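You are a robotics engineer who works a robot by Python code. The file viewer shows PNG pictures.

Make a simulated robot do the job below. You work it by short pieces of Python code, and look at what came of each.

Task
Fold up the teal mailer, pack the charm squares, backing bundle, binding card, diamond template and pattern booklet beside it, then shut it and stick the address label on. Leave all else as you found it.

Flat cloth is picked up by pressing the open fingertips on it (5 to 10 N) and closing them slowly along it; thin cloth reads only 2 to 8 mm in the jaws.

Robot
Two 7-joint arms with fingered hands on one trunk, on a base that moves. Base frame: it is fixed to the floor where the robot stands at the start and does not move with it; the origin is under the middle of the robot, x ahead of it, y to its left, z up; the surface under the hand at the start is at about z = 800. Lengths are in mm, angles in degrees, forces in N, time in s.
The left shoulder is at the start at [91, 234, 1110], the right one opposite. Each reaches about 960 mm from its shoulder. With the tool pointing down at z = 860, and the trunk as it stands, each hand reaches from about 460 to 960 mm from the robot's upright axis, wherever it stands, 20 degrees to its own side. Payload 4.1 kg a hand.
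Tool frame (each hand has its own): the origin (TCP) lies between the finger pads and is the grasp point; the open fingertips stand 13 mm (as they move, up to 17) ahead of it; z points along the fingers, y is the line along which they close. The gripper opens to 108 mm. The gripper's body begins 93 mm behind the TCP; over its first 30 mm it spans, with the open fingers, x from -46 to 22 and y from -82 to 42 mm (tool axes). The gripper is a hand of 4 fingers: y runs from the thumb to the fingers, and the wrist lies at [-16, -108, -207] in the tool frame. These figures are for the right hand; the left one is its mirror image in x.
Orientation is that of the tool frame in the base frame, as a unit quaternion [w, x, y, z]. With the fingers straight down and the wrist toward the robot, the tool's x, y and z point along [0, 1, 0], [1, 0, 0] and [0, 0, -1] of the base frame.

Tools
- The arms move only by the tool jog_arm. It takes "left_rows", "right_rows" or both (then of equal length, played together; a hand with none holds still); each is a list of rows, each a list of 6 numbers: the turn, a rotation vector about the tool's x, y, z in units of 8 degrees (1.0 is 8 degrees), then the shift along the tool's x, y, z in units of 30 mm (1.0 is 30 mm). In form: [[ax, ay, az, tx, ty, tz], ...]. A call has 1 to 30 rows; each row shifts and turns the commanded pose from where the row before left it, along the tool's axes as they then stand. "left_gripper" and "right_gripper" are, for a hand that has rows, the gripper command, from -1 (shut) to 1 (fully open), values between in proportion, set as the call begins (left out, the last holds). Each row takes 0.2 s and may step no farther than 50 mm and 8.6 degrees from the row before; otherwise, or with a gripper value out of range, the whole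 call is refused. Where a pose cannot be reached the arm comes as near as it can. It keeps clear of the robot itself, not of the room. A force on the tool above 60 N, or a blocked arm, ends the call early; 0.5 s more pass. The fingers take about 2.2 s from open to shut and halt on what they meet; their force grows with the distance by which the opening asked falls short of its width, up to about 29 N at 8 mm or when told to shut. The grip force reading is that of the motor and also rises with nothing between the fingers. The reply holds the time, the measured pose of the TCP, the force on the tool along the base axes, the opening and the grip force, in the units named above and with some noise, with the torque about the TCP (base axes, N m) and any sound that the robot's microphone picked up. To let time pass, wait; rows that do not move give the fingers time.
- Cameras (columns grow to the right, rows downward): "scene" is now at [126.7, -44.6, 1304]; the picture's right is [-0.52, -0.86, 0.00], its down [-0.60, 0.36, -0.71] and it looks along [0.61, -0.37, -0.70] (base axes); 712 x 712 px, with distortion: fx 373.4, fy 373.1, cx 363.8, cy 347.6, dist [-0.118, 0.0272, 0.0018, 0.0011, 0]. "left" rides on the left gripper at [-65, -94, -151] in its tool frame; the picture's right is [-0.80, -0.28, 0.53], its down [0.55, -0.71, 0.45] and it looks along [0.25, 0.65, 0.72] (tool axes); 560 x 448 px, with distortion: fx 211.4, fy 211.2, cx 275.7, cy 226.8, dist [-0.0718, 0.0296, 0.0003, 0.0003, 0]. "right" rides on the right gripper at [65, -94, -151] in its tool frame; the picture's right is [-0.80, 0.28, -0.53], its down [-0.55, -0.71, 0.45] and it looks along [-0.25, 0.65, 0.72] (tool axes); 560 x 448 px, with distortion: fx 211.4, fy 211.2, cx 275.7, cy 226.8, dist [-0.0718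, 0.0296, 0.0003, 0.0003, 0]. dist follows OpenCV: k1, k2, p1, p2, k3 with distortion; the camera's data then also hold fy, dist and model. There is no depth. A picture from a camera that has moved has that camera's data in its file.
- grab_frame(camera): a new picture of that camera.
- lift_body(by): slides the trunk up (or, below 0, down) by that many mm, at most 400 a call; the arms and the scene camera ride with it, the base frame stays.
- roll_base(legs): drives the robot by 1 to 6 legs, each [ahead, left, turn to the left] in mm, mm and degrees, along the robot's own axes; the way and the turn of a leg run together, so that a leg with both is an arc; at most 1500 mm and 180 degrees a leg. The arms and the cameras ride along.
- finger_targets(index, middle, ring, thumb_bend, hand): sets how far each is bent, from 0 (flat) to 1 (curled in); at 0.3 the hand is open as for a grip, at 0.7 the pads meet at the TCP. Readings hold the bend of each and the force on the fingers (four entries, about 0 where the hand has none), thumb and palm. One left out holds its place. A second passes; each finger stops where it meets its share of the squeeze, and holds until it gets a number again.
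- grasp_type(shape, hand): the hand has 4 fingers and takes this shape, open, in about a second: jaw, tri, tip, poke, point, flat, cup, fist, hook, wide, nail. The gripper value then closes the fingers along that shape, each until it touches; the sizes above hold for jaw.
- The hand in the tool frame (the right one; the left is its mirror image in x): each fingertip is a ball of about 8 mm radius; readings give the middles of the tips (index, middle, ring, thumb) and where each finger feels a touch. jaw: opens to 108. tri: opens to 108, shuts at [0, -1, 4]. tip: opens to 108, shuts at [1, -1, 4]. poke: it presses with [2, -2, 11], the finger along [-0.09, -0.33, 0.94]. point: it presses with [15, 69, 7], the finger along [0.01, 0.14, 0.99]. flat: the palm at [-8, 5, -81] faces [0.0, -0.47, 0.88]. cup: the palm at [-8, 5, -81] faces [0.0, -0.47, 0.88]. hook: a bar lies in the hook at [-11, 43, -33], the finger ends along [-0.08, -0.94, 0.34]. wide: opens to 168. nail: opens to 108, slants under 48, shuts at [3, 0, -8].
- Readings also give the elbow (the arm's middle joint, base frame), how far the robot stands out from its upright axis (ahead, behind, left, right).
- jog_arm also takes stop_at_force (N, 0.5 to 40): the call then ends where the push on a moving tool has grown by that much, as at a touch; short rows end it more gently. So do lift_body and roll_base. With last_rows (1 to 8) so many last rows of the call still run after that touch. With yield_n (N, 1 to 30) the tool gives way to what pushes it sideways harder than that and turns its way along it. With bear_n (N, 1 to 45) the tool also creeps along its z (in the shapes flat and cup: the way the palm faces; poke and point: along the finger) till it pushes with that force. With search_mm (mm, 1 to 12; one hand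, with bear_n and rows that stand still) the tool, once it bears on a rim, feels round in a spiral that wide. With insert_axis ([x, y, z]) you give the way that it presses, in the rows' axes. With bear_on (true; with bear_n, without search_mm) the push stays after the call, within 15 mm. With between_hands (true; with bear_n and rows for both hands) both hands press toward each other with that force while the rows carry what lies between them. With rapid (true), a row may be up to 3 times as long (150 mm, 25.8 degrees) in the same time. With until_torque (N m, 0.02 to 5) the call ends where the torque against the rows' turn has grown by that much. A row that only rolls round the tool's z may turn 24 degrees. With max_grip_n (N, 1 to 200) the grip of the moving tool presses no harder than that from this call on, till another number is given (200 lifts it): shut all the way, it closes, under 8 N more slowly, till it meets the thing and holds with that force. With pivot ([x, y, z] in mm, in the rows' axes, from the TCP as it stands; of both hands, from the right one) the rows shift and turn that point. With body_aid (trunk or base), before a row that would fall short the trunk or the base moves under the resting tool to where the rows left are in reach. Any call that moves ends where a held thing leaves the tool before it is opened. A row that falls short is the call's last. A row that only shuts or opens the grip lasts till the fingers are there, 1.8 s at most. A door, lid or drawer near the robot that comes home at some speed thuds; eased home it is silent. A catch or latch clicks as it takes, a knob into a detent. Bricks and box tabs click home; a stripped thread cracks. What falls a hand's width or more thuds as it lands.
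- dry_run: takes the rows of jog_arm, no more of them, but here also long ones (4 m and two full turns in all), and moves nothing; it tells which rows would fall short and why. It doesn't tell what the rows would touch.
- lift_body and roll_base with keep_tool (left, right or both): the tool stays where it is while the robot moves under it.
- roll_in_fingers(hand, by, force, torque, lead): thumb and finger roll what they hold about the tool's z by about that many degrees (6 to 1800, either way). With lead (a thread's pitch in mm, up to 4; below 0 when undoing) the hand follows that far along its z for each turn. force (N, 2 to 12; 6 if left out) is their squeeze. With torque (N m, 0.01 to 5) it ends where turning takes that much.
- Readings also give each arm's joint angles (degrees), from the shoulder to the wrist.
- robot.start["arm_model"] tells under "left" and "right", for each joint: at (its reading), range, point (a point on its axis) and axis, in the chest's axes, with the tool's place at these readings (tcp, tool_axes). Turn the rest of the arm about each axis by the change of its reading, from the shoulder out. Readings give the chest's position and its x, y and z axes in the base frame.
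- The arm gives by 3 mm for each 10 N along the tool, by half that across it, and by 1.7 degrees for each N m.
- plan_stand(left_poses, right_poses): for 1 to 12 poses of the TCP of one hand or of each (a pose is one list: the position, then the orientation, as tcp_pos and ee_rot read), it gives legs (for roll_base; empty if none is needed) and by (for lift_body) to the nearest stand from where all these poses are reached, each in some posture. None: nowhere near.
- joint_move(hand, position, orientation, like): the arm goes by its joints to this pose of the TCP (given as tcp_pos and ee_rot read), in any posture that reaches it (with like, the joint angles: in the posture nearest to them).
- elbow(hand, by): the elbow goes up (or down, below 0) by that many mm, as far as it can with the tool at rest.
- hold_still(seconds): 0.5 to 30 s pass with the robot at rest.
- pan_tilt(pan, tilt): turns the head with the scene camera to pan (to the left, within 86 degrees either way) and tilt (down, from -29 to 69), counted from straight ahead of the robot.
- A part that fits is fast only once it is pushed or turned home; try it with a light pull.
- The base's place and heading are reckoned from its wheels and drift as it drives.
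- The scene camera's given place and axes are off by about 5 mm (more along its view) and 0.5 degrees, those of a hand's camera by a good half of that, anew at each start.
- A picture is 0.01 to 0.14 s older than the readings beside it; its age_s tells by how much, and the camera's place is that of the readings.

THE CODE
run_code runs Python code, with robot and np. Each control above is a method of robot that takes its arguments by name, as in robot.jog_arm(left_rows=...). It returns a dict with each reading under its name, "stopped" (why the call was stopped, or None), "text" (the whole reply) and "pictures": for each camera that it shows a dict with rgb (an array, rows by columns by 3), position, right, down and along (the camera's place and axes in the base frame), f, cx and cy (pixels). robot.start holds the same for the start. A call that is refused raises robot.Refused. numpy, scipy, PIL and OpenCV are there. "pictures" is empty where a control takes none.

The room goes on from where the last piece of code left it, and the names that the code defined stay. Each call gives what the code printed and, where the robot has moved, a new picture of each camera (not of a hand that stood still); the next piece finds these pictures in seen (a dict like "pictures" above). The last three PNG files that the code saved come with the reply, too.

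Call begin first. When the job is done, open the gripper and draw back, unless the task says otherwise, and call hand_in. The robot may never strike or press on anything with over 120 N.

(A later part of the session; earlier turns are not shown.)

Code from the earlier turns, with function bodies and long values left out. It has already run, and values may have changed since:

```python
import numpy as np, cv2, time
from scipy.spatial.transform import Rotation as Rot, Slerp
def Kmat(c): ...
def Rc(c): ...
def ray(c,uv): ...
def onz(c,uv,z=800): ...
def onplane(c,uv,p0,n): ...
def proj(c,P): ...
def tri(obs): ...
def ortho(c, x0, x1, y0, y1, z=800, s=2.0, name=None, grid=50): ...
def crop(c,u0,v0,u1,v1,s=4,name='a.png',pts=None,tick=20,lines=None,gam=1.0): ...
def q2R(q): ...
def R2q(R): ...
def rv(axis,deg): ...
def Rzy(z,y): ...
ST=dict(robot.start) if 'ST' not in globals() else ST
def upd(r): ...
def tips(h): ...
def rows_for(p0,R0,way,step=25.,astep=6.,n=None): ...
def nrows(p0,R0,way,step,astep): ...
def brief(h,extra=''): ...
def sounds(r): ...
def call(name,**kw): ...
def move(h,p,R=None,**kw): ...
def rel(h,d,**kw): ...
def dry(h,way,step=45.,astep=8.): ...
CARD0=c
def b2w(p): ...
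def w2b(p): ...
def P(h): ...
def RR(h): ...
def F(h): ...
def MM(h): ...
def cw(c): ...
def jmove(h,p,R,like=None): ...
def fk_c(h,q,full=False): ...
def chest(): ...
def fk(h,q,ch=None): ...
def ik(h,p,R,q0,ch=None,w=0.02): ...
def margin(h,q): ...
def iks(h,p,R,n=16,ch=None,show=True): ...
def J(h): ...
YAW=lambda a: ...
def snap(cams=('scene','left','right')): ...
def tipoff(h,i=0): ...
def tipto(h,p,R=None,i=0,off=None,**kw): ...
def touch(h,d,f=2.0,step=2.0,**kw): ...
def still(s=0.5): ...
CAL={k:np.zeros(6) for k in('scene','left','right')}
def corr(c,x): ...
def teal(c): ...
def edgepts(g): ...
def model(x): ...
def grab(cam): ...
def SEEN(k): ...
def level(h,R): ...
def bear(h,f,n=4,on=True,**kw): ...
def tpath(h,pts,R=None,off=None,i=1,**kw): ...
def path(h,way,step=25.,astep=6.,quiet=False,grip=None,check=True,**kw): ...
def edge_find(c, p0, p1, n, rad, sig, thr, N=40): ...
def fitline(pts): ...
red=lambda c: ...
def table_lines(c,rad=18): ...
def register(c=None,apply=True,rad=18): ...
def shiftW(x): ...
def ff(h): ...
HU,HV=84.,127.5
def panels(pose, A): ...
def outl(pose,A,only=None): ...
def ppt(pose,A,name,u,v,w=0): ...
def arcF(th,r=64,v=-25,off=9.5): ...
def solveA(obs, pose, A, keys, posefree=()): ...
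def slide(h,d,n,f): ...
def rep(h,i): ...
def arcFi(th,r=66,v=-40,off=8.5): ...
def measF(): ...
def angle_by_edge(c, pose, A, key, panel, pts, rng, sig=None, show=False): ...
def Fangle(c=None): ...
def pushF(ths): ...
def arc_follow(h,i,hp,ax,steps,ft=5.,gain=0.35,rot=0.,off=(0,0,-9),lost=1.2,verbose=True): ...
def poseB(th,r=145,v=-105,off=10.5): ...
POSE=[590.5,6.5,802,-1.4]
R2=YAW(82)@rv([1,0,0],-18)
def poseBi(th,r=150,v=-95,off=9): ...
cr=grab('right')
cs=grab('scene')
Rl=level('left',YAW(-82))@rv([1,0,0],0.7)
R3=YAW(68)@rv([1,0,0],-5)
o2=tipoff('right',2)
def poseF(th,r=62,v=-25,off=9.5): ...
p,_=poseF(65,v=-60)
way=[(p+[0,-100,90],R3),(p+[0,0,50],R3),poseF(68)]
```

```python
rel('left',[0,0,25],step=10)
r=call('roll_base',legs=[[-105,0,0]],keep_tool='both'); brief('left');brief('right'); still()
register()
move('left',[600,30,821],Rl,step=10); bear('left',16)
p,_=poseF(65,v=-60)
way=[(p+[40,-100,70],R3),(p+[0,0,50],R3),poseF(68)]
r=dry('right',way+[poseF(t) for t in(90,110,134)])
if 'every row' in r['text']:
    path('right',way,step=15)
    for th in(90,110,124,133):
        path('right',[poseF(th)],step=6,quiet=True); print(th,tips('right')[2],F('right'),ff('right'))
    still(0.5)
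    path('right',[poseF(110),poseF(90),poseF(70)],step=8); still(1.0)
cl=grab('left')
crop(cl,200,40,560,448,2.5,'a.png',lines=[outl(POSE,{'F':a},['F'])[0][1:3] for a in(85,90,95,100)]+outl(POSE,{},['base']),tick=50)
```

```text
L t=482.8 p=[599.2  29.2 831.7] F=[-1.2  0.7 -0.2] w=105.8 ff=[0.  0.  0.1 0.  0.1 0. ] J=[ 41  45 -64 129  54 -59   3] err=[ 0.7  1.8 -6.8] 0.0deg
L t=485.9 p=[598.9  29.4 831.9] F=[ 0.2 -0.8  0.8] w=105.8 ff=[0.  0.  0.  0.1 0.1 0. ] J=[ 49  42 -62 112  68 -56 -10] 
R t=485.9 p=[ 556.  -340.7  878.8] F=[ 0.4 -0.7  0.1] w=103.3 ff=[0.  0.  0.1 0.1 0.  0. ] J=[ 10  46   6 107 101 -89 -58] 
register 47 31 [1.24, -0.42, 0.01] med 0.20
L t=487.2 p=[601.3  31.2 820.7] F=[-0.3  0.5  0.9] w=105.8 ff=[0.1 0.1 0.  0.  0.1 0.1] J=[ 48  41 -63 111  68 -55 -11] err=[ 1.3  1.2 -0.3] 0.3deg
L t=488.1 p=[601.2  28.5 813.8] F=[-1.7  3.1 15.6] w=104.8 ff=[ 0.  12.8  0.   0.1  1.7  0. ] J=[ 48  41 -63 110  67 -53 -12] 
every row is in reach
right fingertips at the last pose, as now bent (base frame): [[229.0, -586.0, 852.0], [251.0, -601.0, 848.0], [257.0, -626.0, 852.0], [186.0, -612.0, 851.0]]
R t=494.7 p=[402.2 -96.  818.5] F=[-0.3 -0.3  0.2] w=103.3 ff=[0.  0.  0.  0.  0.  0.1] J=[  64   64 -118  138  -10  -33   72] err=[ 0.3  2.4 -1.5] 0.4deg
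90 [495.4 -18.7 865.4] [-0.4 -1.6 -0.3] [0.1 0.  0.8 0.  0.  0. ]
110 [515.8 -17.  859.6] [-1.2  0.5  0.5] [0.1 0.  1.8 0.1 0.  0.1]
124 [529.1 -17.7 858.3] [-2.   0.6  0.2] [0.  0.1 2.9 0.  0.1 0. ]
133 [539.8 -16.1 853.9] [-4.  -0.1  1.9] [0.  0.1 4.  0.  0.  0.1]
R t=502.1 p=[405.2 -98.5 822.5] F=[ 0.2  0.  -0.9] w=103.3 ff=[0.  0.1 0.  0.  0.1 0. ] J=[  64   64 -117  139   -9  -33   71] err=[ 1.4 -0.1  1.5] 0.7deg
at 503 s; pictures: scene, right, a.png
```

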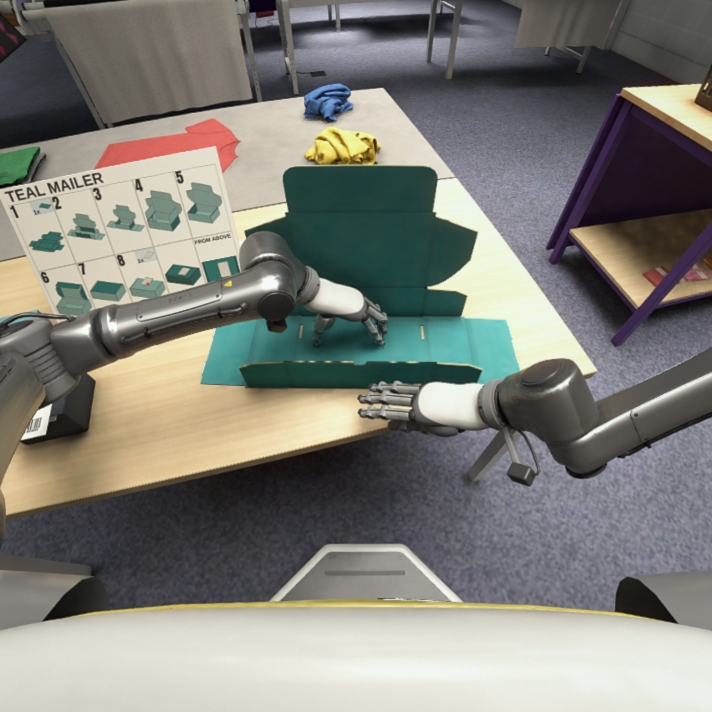

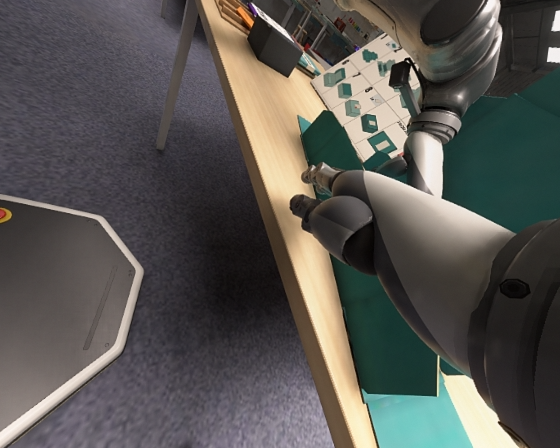

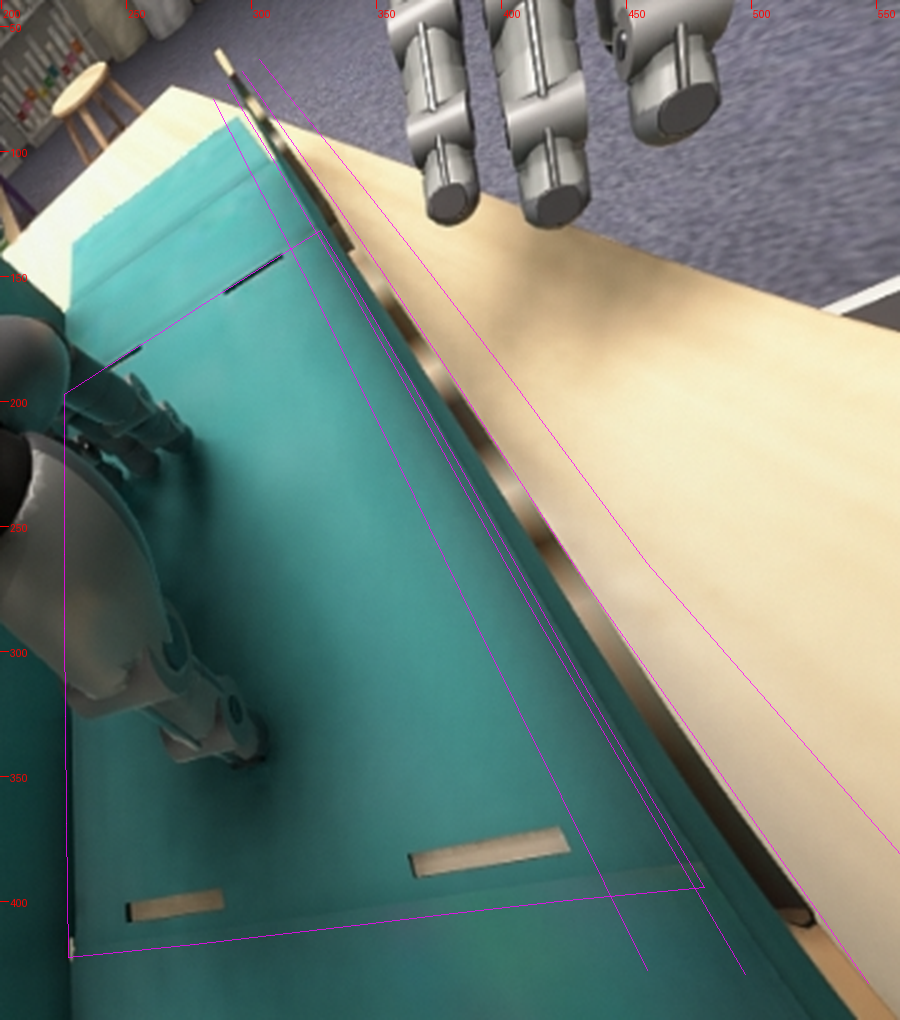

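```python
move('right',[420,-260,870],YAW(60)@rv([1,0,0],-10),step=20)
print(b2w(ST['right_elbow']))
r=call('elbow',hand='right',by=-200); brief('right',str(b2w(ST['right_elbow'])))
r=call('finger_targets',hand='right',middle=0.9,ring=0.9); still(1.5); print(ST['right_fingertips'])
cl=grab('left');cs=grab('scene');cr=grab('right')
POSE=[591,4.5,802,-1.4]; A={'F':92,'B':92,'lid':-3}
slots=lambda pose:[[ppt(pose,{},'base',u0,s*121),ppt(pose,{},'base',u1,s*121)] for s in(1,-1) for u0,u1 in((-61,-27),(27,61))]
crop(cl,200,40,560,448,2.5,'a.png',lines=outl(POSE,A,['base','F','oR','iR','eFR'])+slots(POSE),tick=50)
crop(cs,180,150,540,420,3.4,'b.png',lines=outl(POSE,A)+slots(POSE))
crop(cr,0,0,560,448,2,'c.png',lines=outl(POSE,A),tick=50)
```

```text
R t=506.0 p=[ 418.4 -259.2  868.2] F=[-0.5 -0.9 -0.2] w=103.3 ff=[0.1 0.1 0.  0.1 0.1 0. ] J=[ 40  96 -92 135 -22  -2  76] err=[-1.6  0.8 -1.8] 0.3deg
[ 196.1 -613.3 1244.8]
R t=508.7 p=[ 417.8 -257.9  867.6] F=[ 0.2 -0.1 -0.2] w=103.3 ff=[0.  0.  0.1 0.  0.  0. ] J=[ 39  96 -91 138  -8  -5  62] [ 194.6 -613.9 1240.3]
[[12.0, 103.5, -25.6], [-11.1, -14.5, -15.4], [-25.6, -18.0, -20.6], [13.8, 54.0, -30.3]]
at 512 s; pictures: scene, right, a.png, b.png, c.png
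```

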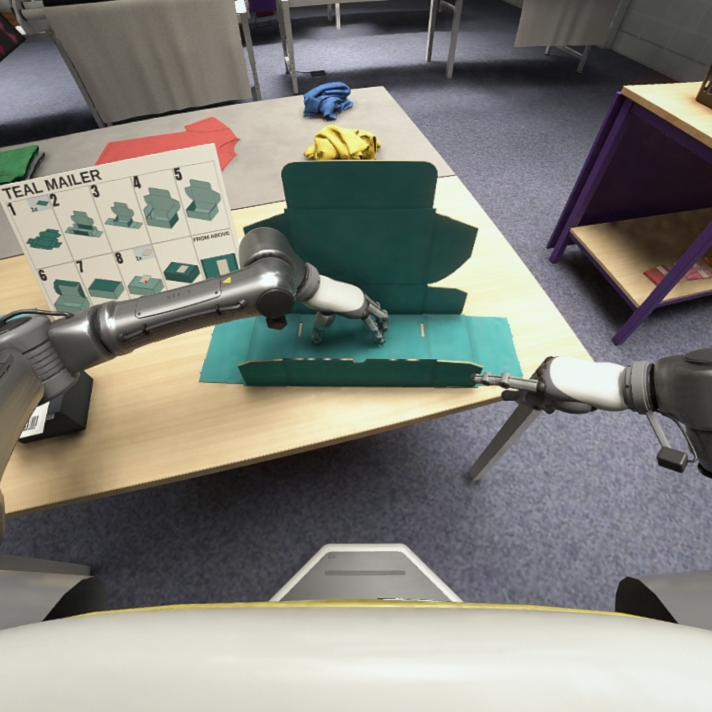

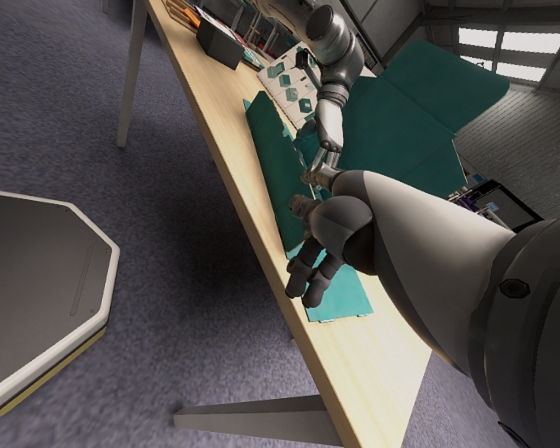

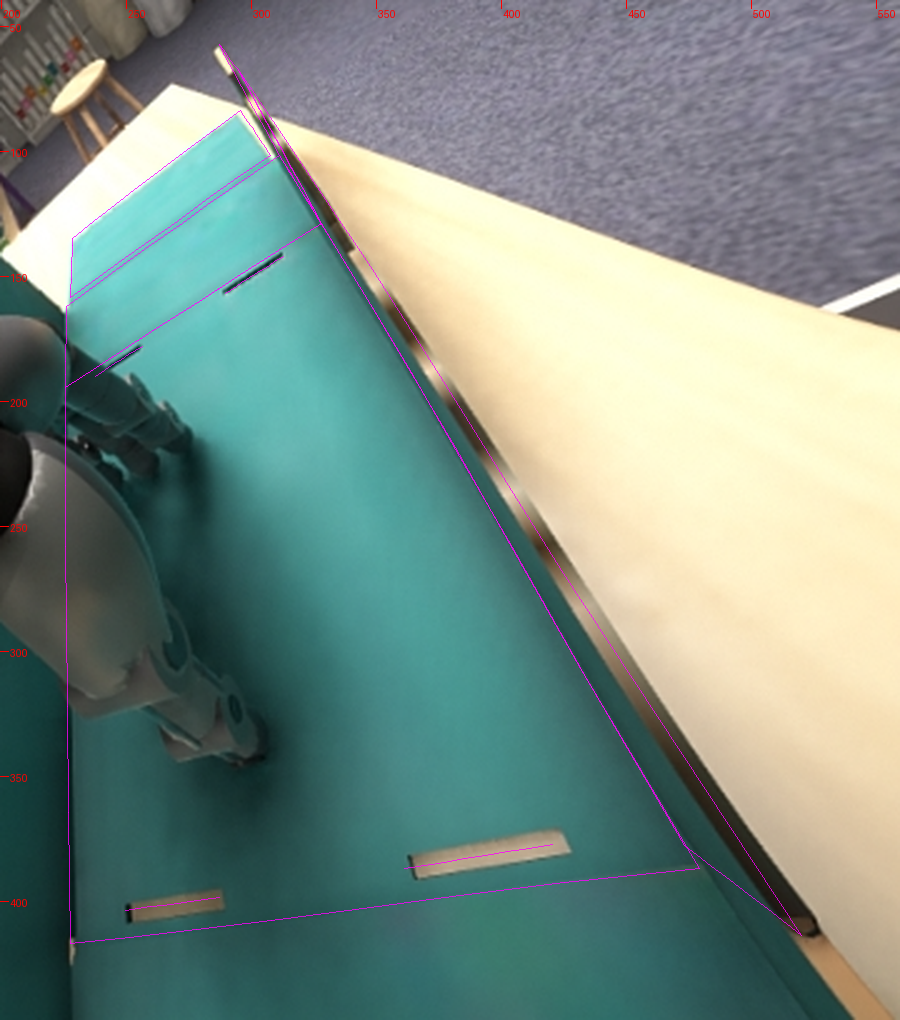

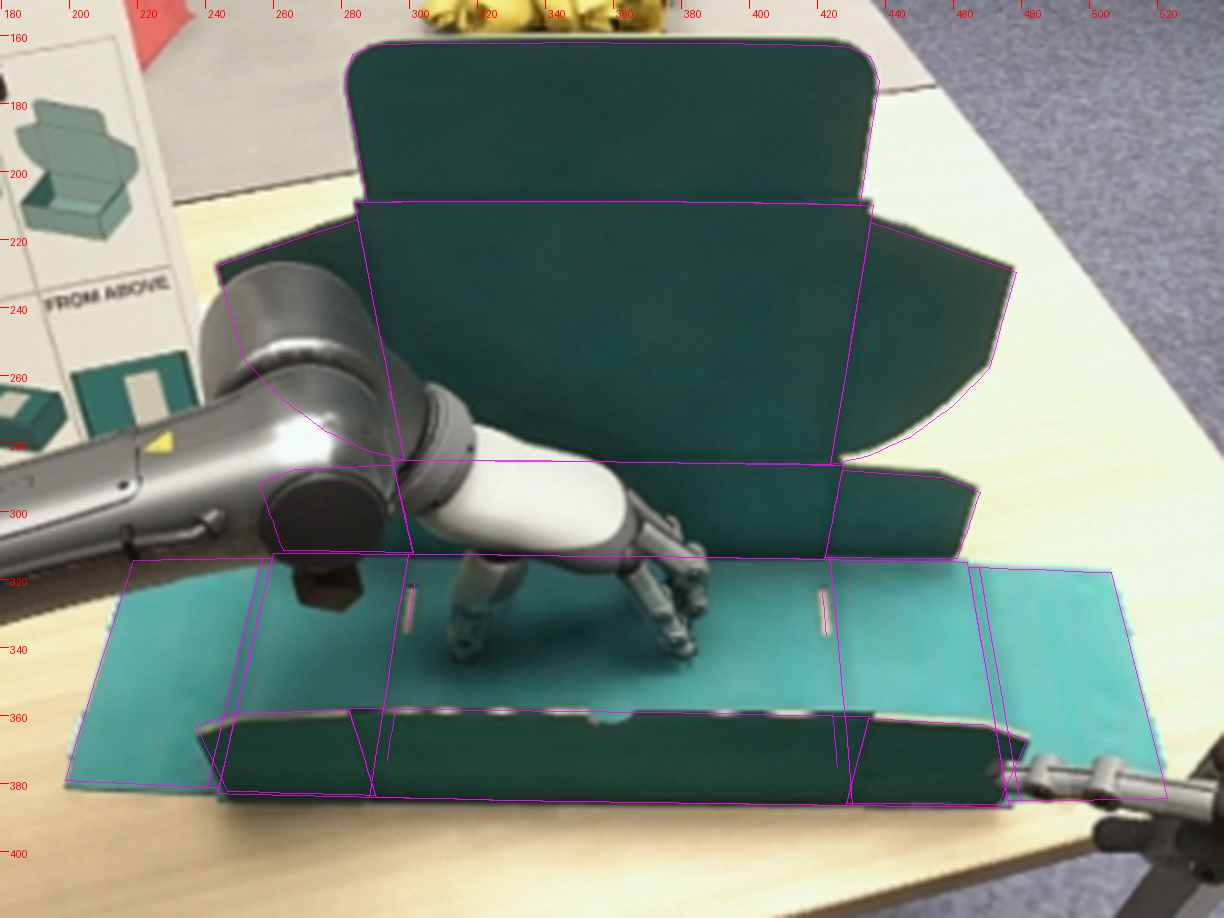

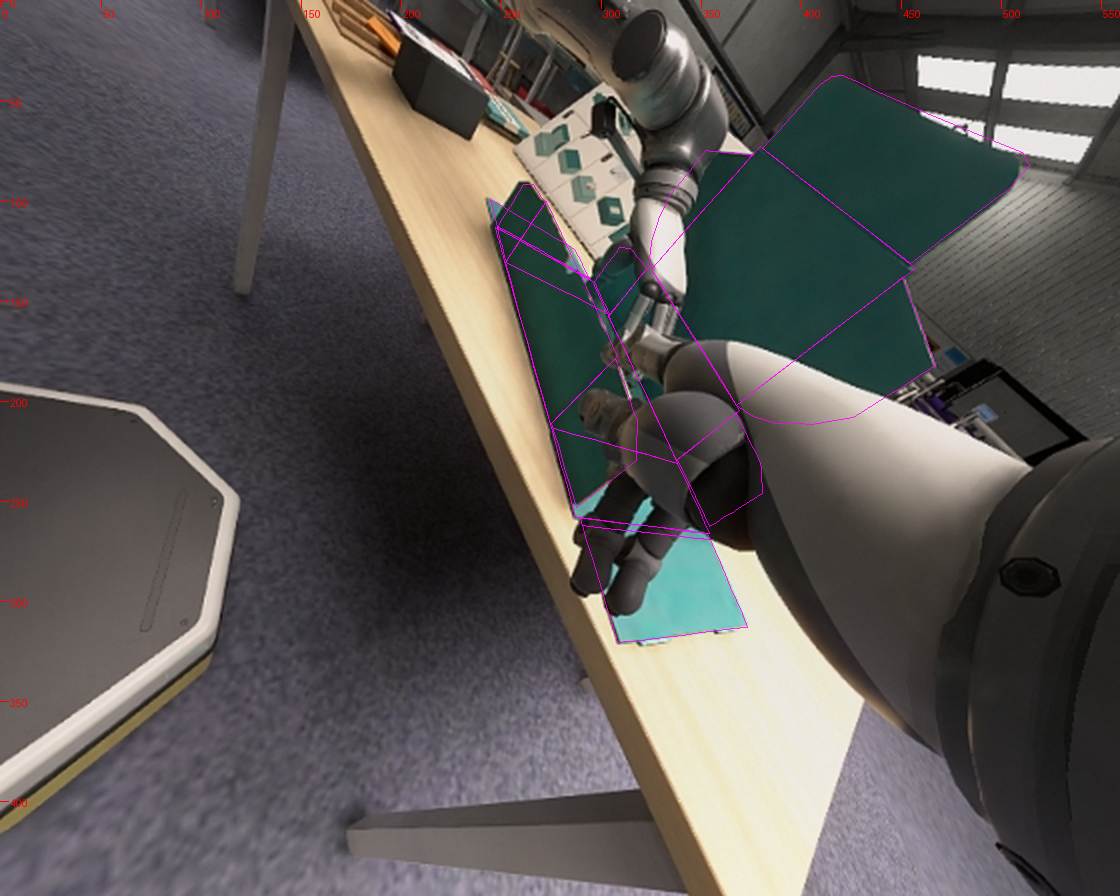

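```python
move('right',[450,-370,950],YAW(65)@rv([1,0,0],-10),step=20)
jmove('right',np.array([470,-370,950.]),YAW(65)@rv([1,0,0],-10),like=[15,48,0,118,92,-85,-30])
print(ST['right_fingertips'],ST['right_bend'],ff('right'),chest()[0]); brief('left')
o=tipoff('right',0)
def poseE(h,ear,phi,rho=54,hh=50,off=10.5,pitch=-10,yaw=None,A0=None):
    s=1 if ear[2]=='L' else -1; f=ear[1]=='F'
    B=dict(A0 or A); B[ear]=phi
    p=ppt(POSE,B,ear,(-84-hh) if f else (84+hh),s*(124+rho),-off)
    if yaw is None: yaw=np.interp(phi,[0,90,135],[55,82,92]) if f else np.interp(phi,[0,90,135],[103,92,80])
    R=YAW(-s*yaw+POSE[3])@rv([1,0,0],pitch)
    return p-R@tipoff(h,0),R
way=[poseE('right','eFR',t) for t in(-20,0,30,60,90,110,130)]
dry('right',[(way[0][0]+[0,-60,30],way[0][1])]+way)
```

```text
R t=514.8 p=[ 449.  -370.8  951.3] F=[-0.3 -0.5  0.1] w=34.8 ff=[0.1 0.1 0.  0.  0.  0. ] J=[  64  111 -106  123  -18   30   74] err=[-1.  -0.8  1.3] 0.3deg
R t=518.5 p=[ 470.4 -369.1  949.2] F=[-0.1  0.7 -0.2] w=35.0 ff=[0.1 0.1 0.  0.  0.  0. ] J=[ -6  57  21 132  98 -81 -32] err=[ 0.4  0.9 -0.8]
[[12.0, 103.5, -25.6], [-11.2, -14.7, -42.1], [-26.5, -19.3, -47.3], [13.8, 54.0, -30.3]] [0.0, 0.9, 0.9, 0.31] [0.1 0.1 0.  0.  0.  0. ] [  46.8   -0.3 1203.2]
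L t=518.5 p=[600.  29. 813.] F=[-0.5  0.6 15.7] w=101.9 ff=[ 0.  12.4  0.   0.   3.7  0.1] J=[ 49  42 -63 111  68 -54 -11] 
every row is in reach
right fingertips at the last pose, as now bent (base frame): [[220.0, -693.0, 851.0], [171.0, -805.0, 846.0], [181.0, -818.0, 850.0], [191.0, -733.0, 846.0]]
at 519 s; pictures: scene, right
```

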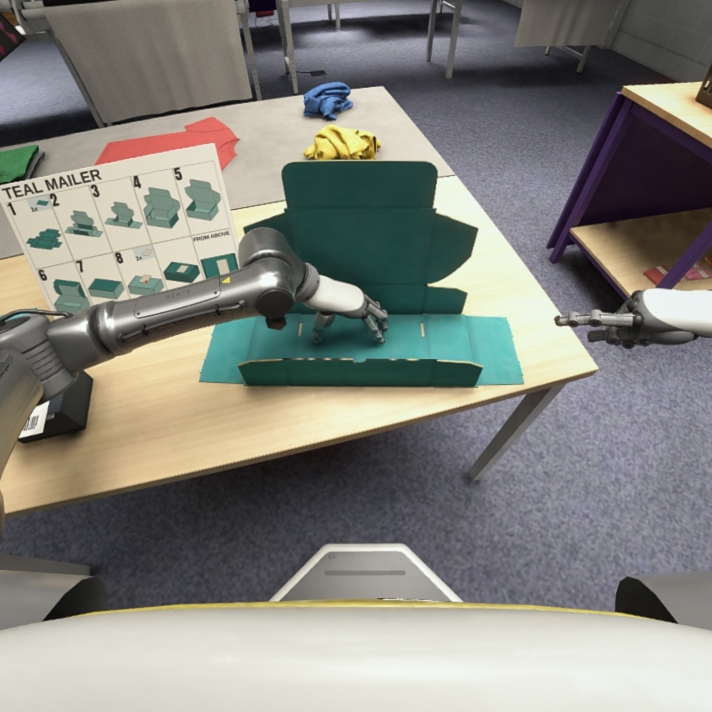

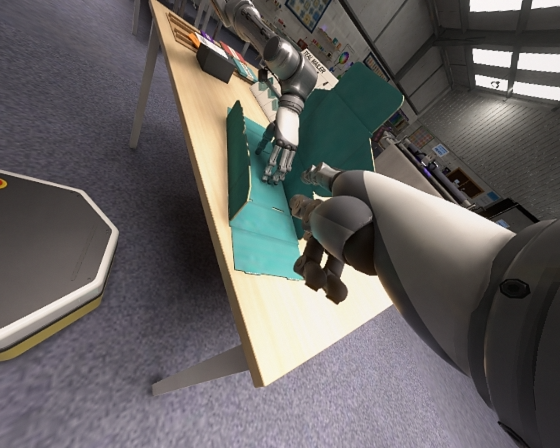

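```python
path('right',[(way[0][0]+[0,-50,30],way[0][1]),way[0]],step=20)
for t in(0,20,45,70,90,110,130):
    path('right',[poseE('right','eFR',t)],step=7,astep=4,quiet=True); print(t,tips('right')[0],F('right'),ff('right'))
cs=grab('scene'); A['eFR']=130
crop(cs,360,270,540,420,5,'a.png',lines=outl(POSE,A,['F','eFR','oR']))
still(0.5)
p,R=poseE('right','eFR',110)
path('right',[(p,R),(p+[0,-50,0],R)],step=8); still(1)
cs=grab('scene'); A['eFR']=90
crop(cs,360,270,540,420,5,'b.png',lines=outl(POSE,A,['F','eFR','oR']))
```

```text
R t=521.2 p=[ 426.1 -249.2  809. ] F=[ 0.2 -0.7  0.3] w=35.0 ff=[0. 0. 0. 0. 0. 0.] J=[-16  36  -5 142  56 -72 -23] err=[-1.9  0.3 -0.8] 0.3deg
0 [ 494.4 -171.8  852.3] [-0.3  0.1 -0.1] [0.  0.1 0.  0.  0.  0. ]
20 [ 511.  -172.9  853.1] [-0.8  0.5  1. ] [1.3 0.  0.  0.1 0.1 0.1]
45 [ 528.4 -162.4  851.8] [-6.  -4.5  1.8] [7.5 0.1 0.  0.1 0.  0. ]
70 [ 546.  -146.8  855.6] [-9.3 -7.8  5.1] [12.3  0.   0.1  0.   0.1  0. ]
90 [ 568.7 -128.2  850.3] [-8.2 -4.9  8.2] [3.9 0.  0.1 0.1 7.3 0. ]
110 [ 566.5 -115.3  851.1] [ -2.5 -14.2   7.9] [ 1.1 16.4  0.   0.1  4.7  0.1]
130 [556.1 -93.9 847.3] [  0.9 -13.9   6.5] [ 0.1 14.8  0.1  0.   3.6  0. ]
   STOP: stopped in row 4 (right hand): the held thing left the tool; the commanded pose is now the measured one
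R t=532.9 p=[ 566.2 -198.7  803.6] F=[-2.6 -0.8  3.5] w=34.5 ff=[0.1 0.  0.  0.1 4.  0. ] J=[ 17  39 -17 113  82 -81 -48] err=[ 0.5 59.3 -1.8] 2.0deg
Traceback (most recent call last):
  File "code55", line 9, in <module>
    path('right',[(p,R),(p+[0,-50,0],R)],step=8); still(1)
    ~~~~^^^^^^^^^^^^^^^^^^^^^^^^^^^^^^^^^^^^^^^^
RuntimeError: stopped: stopped in row 4 (right hand): the held thing left the tool; the commanded pose is now the measured one
at 533 s; pictures: scene, right, a.png
```

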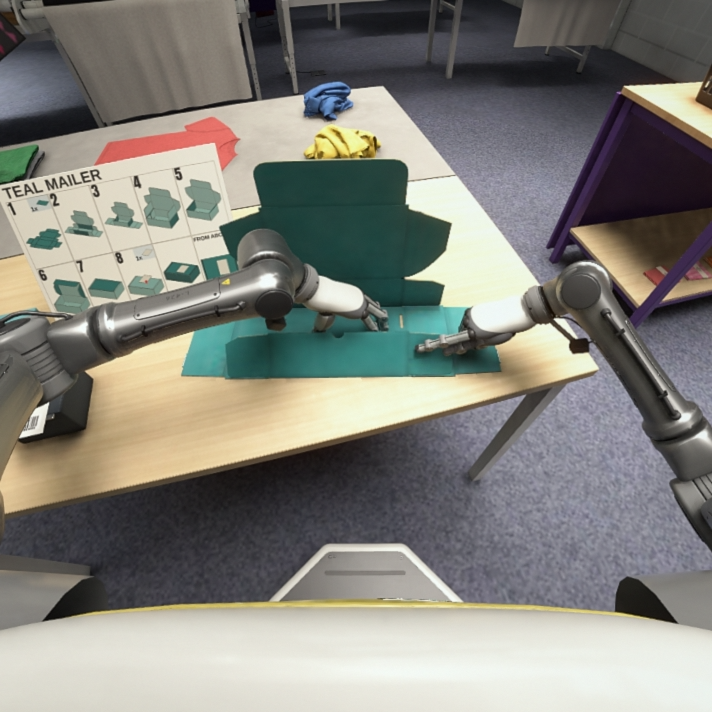

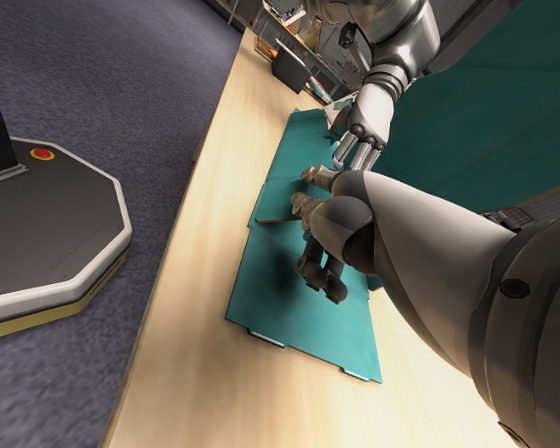

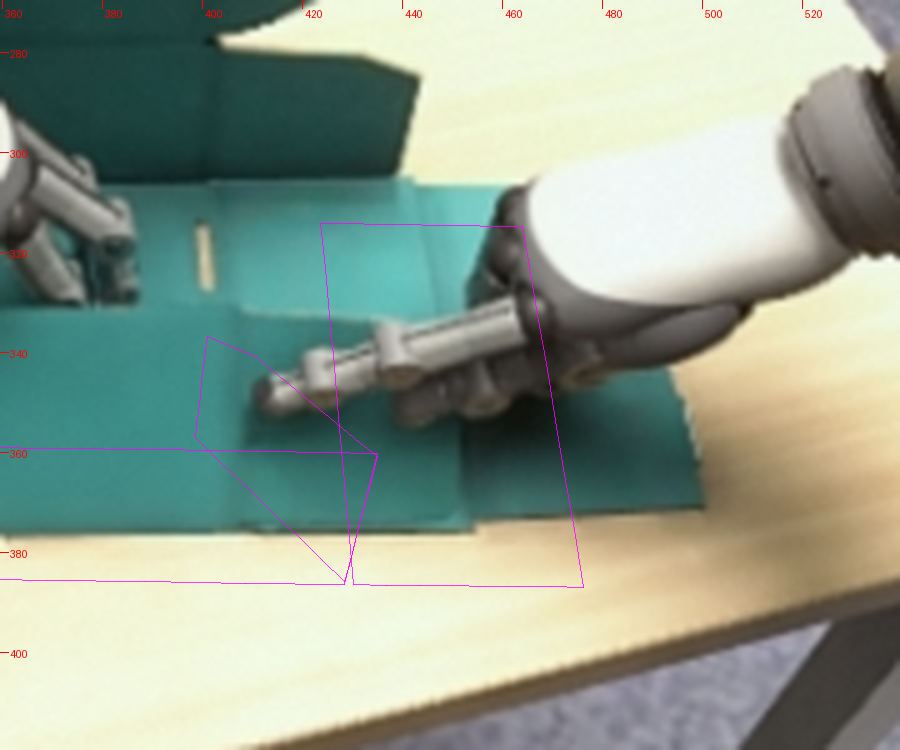

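```python
rel('right',[-35,-15,25],step=6,check=False)
rel('right',[-40,-70,50],step=12,check=False)
still(1.5); brief('left')
cl=grab('left');cs=grab('scene');cr=grab('right')
POSE=[612,45,802,0.5]; A={'F':100,'B':90,'lid':-3}
crop(cl,100,40,560,448,2.4,'a.png',lines=outl(POSE,A,['base','F','oR','iR','eFR'])+slots(POSE),tick=50)
crop(cs,160,140,540,420,3.3,'b.png',lines=outl(POSE,A)+slots(POSE))
crop(cr,0,0,560,448,2,'c.png',lines=outl(POSE,A),tick=50)
```

```text
R t=535.2 p=[ 530.8 -213.8  827.9] F=[ 0.2  0.  -0.6] w=37.1 ff=[0.1 0.  0.  0.  0.  0.1] J=[ 13  43 -14 121  84 -82 -44] err=[-0.5 -0.1 -0.7] 0.0deg
R t=537.3 p=[ 489.5 -283.1  878.8] F=[-0.5  0.2  0.5] w=37.1 ff=[0.  0.1 0.  0.1 0.  0. ] J=[  6  51  -1 127  95 -85 -46] err=[-1.3  0.7  0.9] 0.0deg
L t=538.8 p=[602.7  28.6 814. ] F=[ 1.3 -1.5 15.5] w=101.5 ff=[ 0.  12.8  0.1  0.1  2.4  0.1] J=[ 48  41 -63 111  68 -54 -11]
at 539 s; pictures: scene, right, left, a.png, b.png, c.png
```

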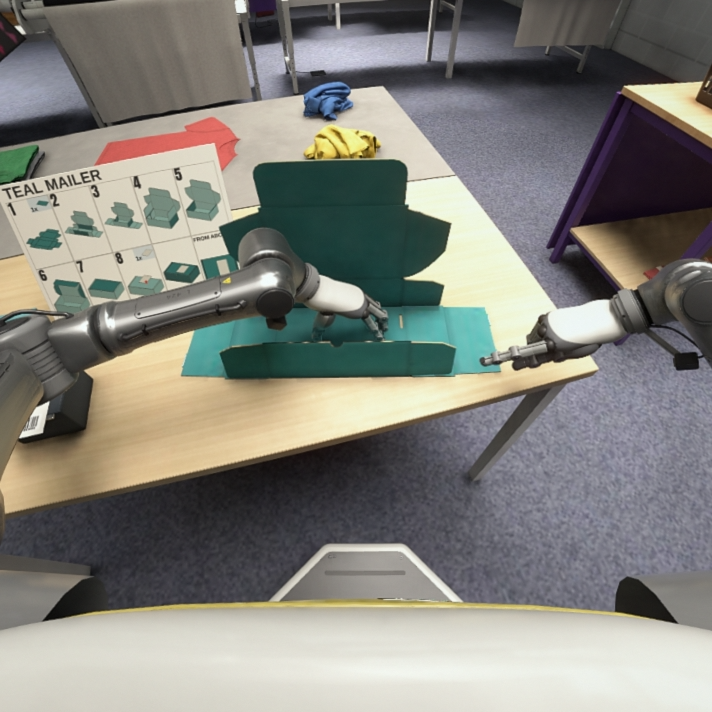

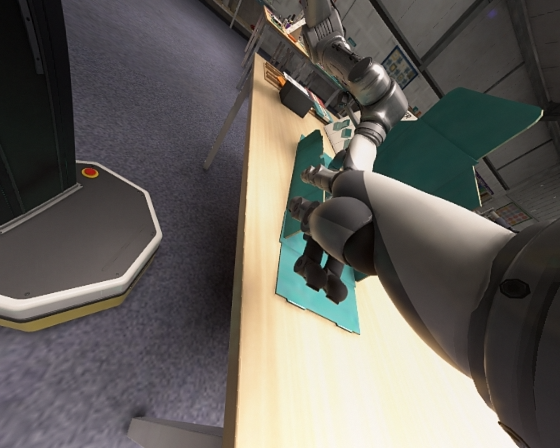

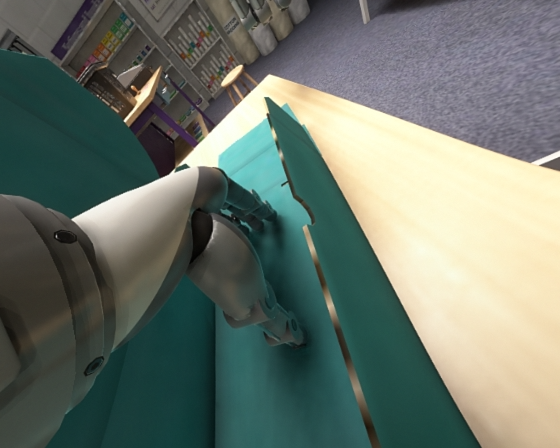

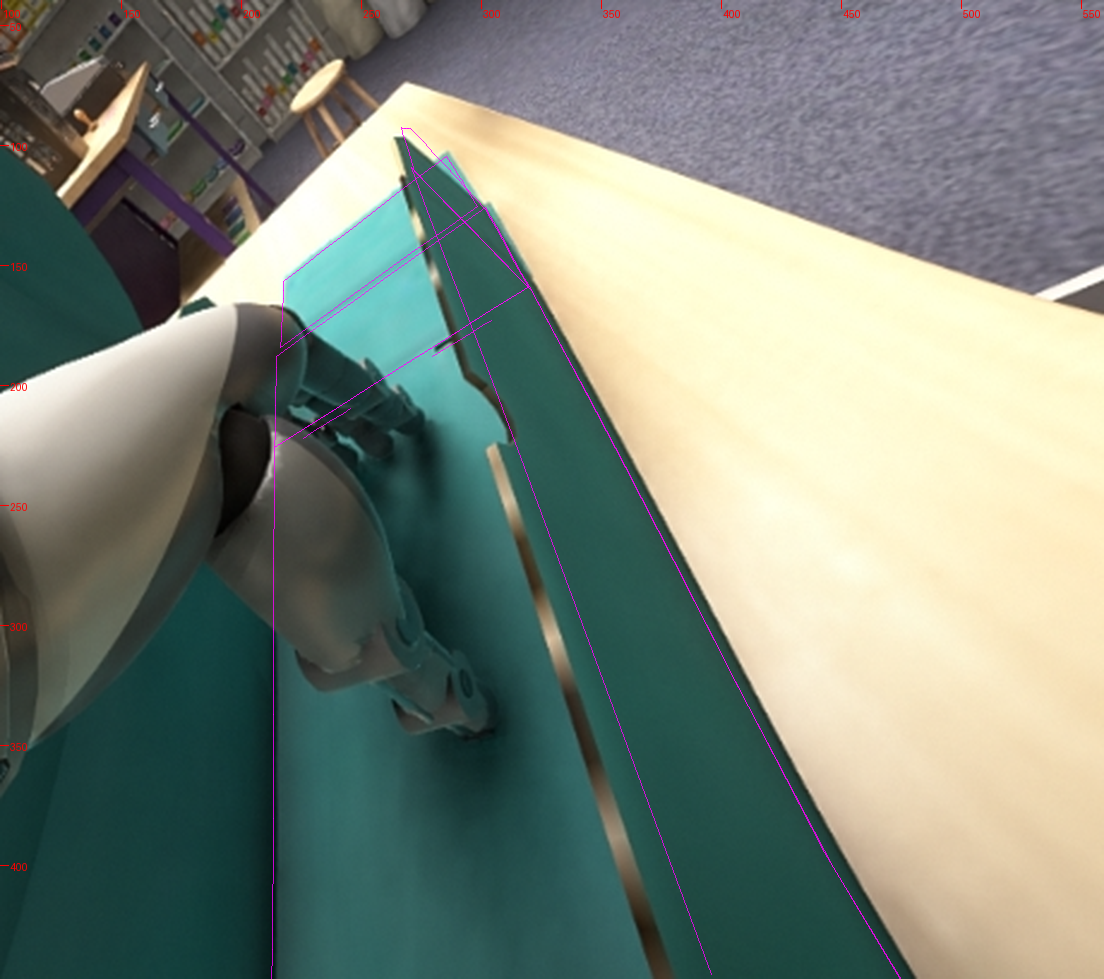

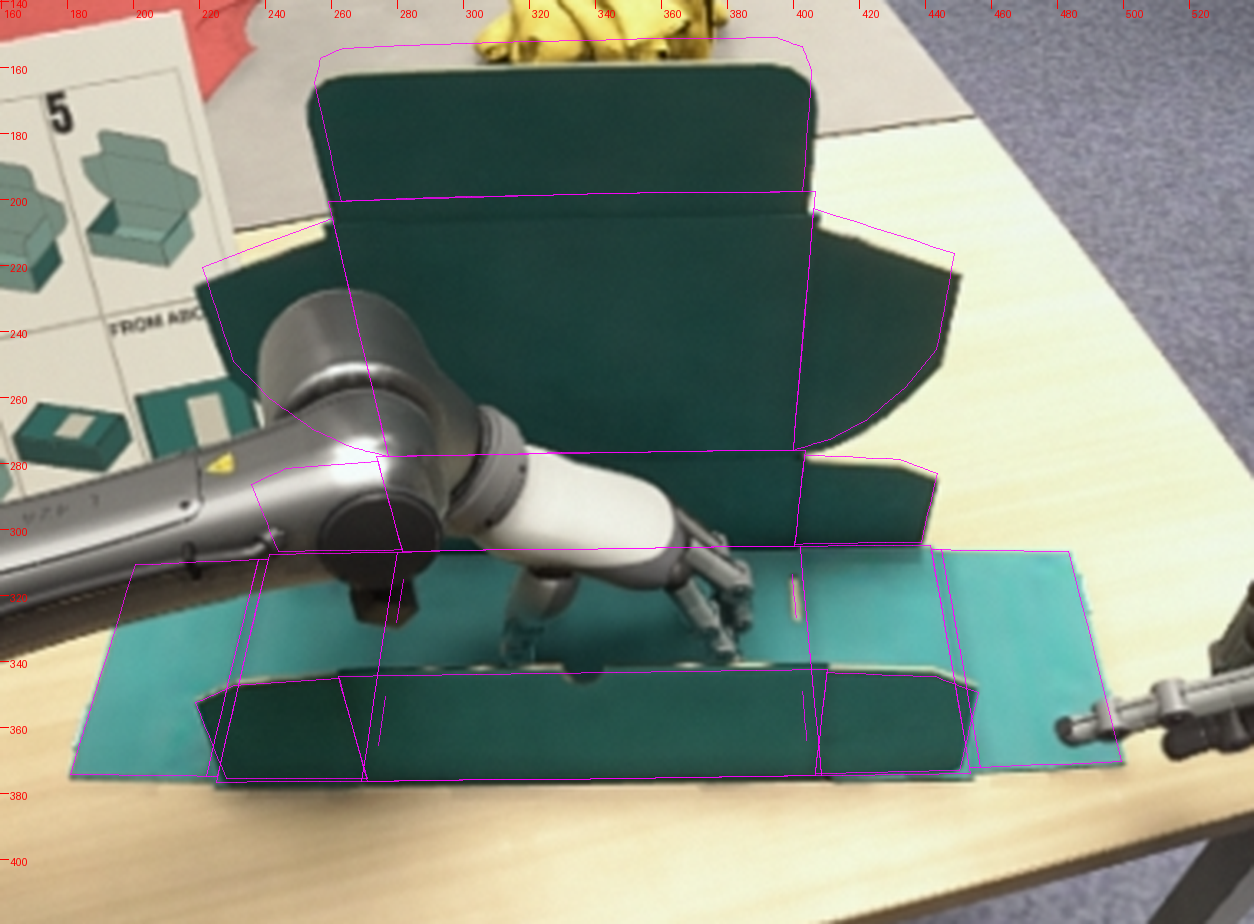

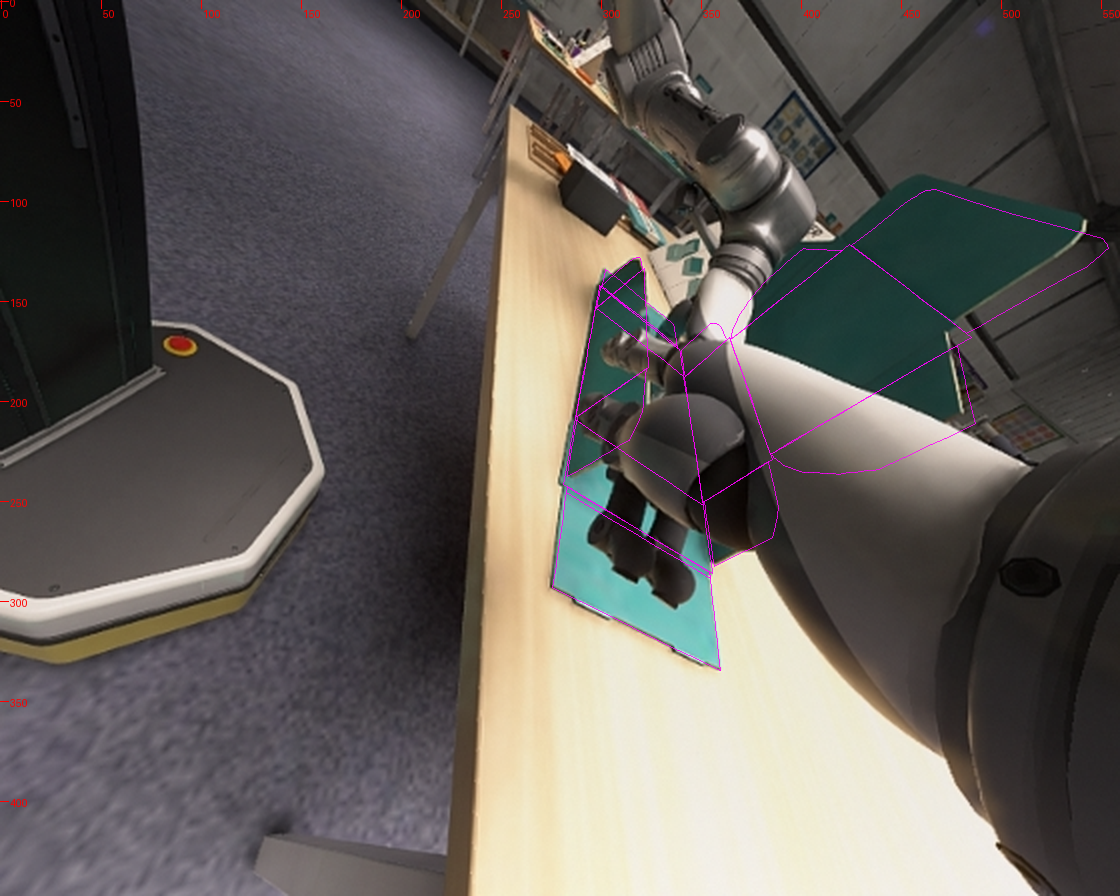

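```python
# card corners from earlier views
c_a=corr(cw(CARD0),CAL['scene'])
cs=grab('scene')
pts={}
pts['TR']=tri([(c_a,(436,288)),(cs,(214,144))]); pts['BR']=(onz(c_a,(449.5,428),800),); pts['BL']=(onz(c_a,(246.5,455),800),)
print(pts)
POSE=[611,44,802,0.5]
p0=P('left')
r=path('left',[(P('left')+[-12,-25,0],None)],step=3,stop_at_force=14)
cs=grab('scene'); 
crop(cs,160,140,540,420,3.3,'b.png',lines=outl([599,19,802,0.5],{'F':104,'B':92,'lid':-3}))
```

```text
{'TR': (array([ 859.3,  271.1, 1073.1]), [0.3, 0.3]), 'BR': (array([749.8, 231.8, 800. ]),), 'BL': (array([648.7, 640.7, 800. ]),)}
L t=543.5 p=[590.    5.3 813.7] F=[ 0.9  4.8 16.1] w=101.6 ff=[ 0.  12.8  0.   0.   3.6  0. ] J=[ 48  39 -64 112  64 -55  -7] err=[-0.8  1.8 -0.3] 0.0deg
at 544 s; pictures: scene, left, b.png
```

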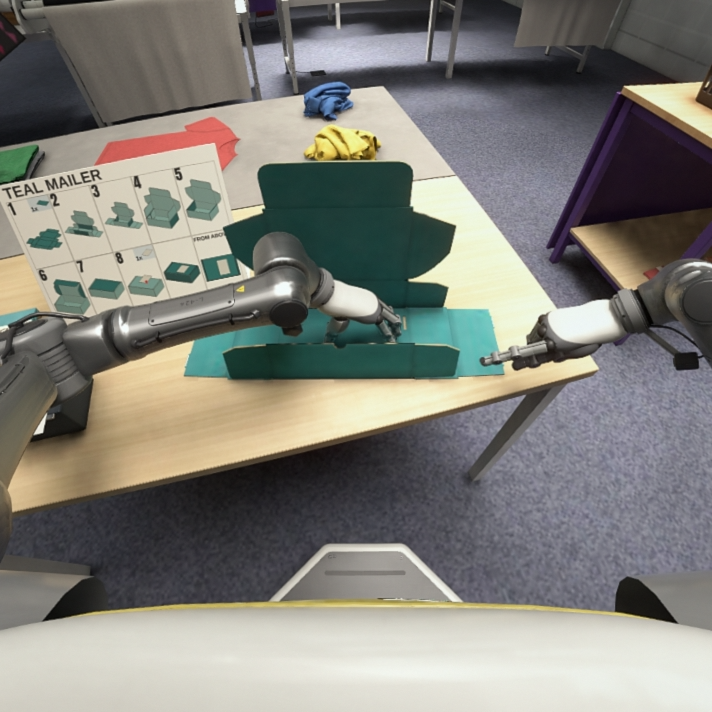

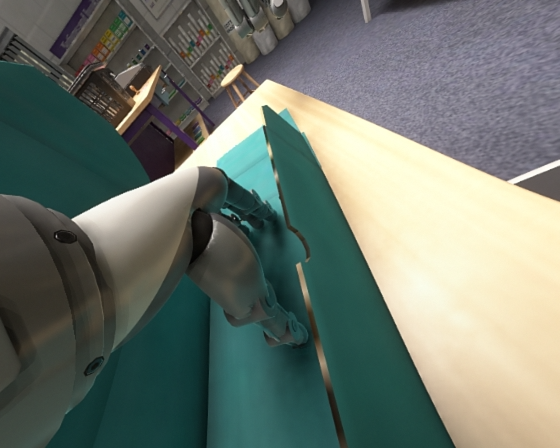

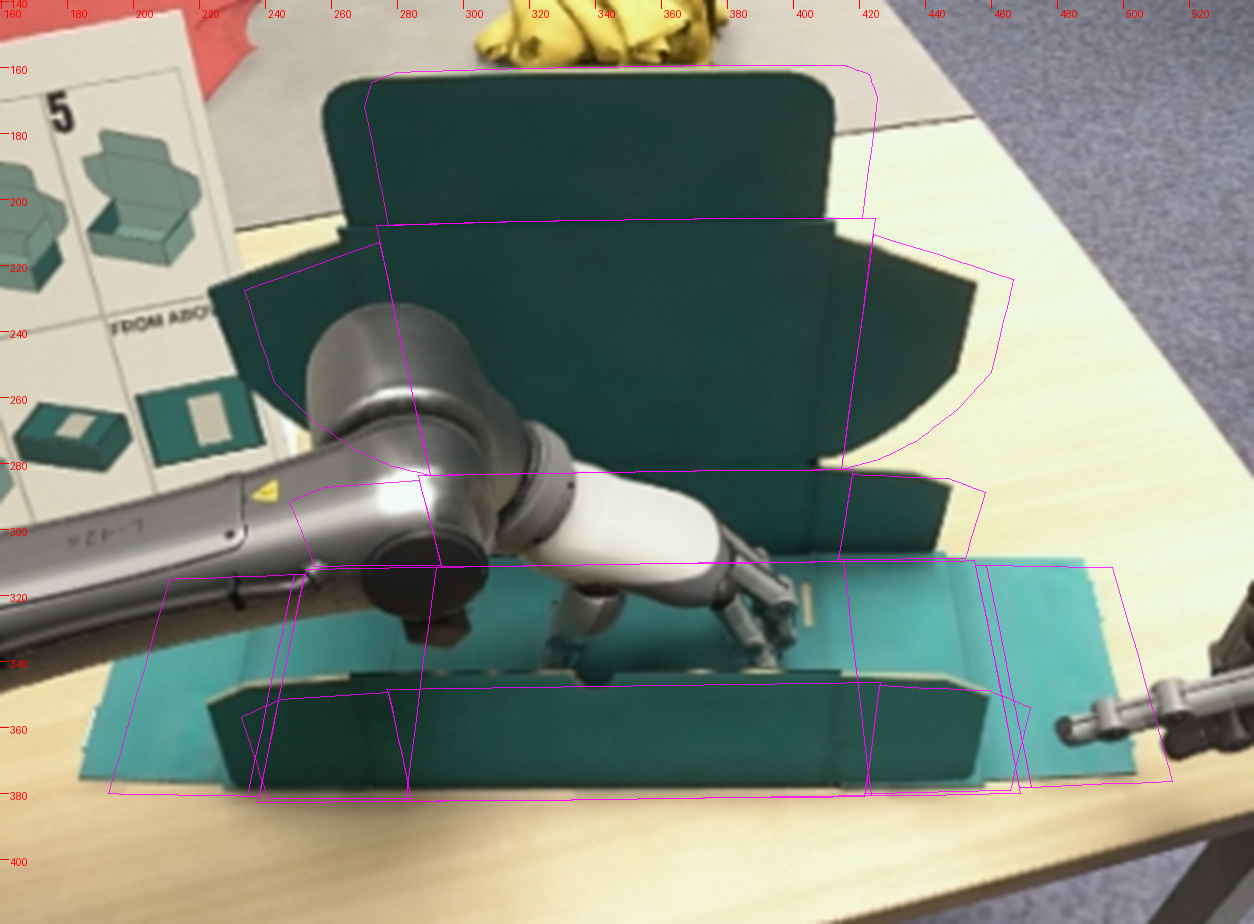

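```python
move('right',[470,-380,980],YAW(65))
rel('left',[0,0,30],step=10)
POSE=[609,38.5,802,0.3]
move('left',[603,38,850],YAW(-88),step=10)
r=call('grasp_type',shape='wide',hand='left'); still(1); print(ST['left_fingertips'],ST['left_bend'])
Rl=level('left',YAW(-88)); print(np.degrees(Rot.from_matrix(YAW(-88).T@Rl).as_rotvec()))
t=np.array(ST['left_fingertips'])@Rl.T
move('left',[603,38,817-t[:,2].min()],Rl,step=8); print(tips('left'))
bear('left',8,n=5,on=False); print(tips('left'),ST['left_touch'])
r=path('left',[(P('left')+[-15,-8,0],None)],step=3,stop_at_force=10)
cs=grab('scene'); 
crop(cs,160,140,540,420,3.3,'b.png',lines=outl([594,30.5,802,0.3],{'F':104,'B':92,'lid':-3}))
```

```text
R t=545.2 p=[ 471.3 -381.8  977.8] F=[-0.1  0.8 -0.7] w=37.1 ff=[0.  0.  0.1 0.  0.1 0.1] J=[ -1  64  18 133  98 -86 -25] err=[ 1.3 -1.8 -2.2] 0.0deg
L t=546.9 p=[586.8   4.4 833.9] F=[-0.  -0.9  0.2] w=104.6 ff=[0.  0.1 0.1 0.  0.1 0. ] J=[ 50  40 -63 114  66 -58  -5] err=[ -1.9   0.1 -10.9] 0.0deg
L t=548.3 p=[606.1  38.4 851.2] F=[ 1.6 -0.2 -0.7] w=104.6 ff=[0.1 0.1 0.1 0.  0.  0. ] J=[ 52  43 -61 111  78 -58 -19] err=[3.1 0.4 1.2] 0.2deg
[[-8.8, 91.1, -19.1], [10.5, 91.7, -18.6], [26.7, 92.1, -22.5], [9.5, -89.9, -16.0]] [0.12, 0.14, 0.1, 0.0]
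[ 0.9 -0.   0. ]
L t=552.1 p=[602.   38.9 799.7] F=[-0.1  0.3 -0.6] w=166.8 ff=[0.  0.1 0.  0.  0.  0. ] J=[ 49  40 -64 106  74 -55 -22] err=[-1.   0.9 -0.1] 0.1deg
[[596.2 -52.7 817.4]
 [615.5 -52.7 816.9]
 [631.7 -52.6 820.9]
 [608.5 128.8 817.1]]
L t=553.5 p=[602.3  37.3 791.2] F=[-0.2  0.6  7.9] w=168.1 ff=[0.2 4.6 0.  0.1 3.8 0. ] J=[ 48  40 -64 106  73 -54 -23] 
[[595.3 -55.  809.1]
 [615.4 -54.  810.9]
 [632.1 -54.  813.1]
 [610.3 128.3 809. ]] [None, [10.5, 95.8, -12.5], None, [9.5, -90.1, -10.5]]
L t=555.0 p=[589.1  31.2 792.5] F=[2.5 1.4 7.7] w=168.1 ff=[0.  4.7 0.1 0.1 2.8 0. ] J=[ 47  40 -65 108  70 -54 -20] err=[1.7 1.9 1.3] 0.0deg
at 555 s; pictures: scene, right, left, b.png
```

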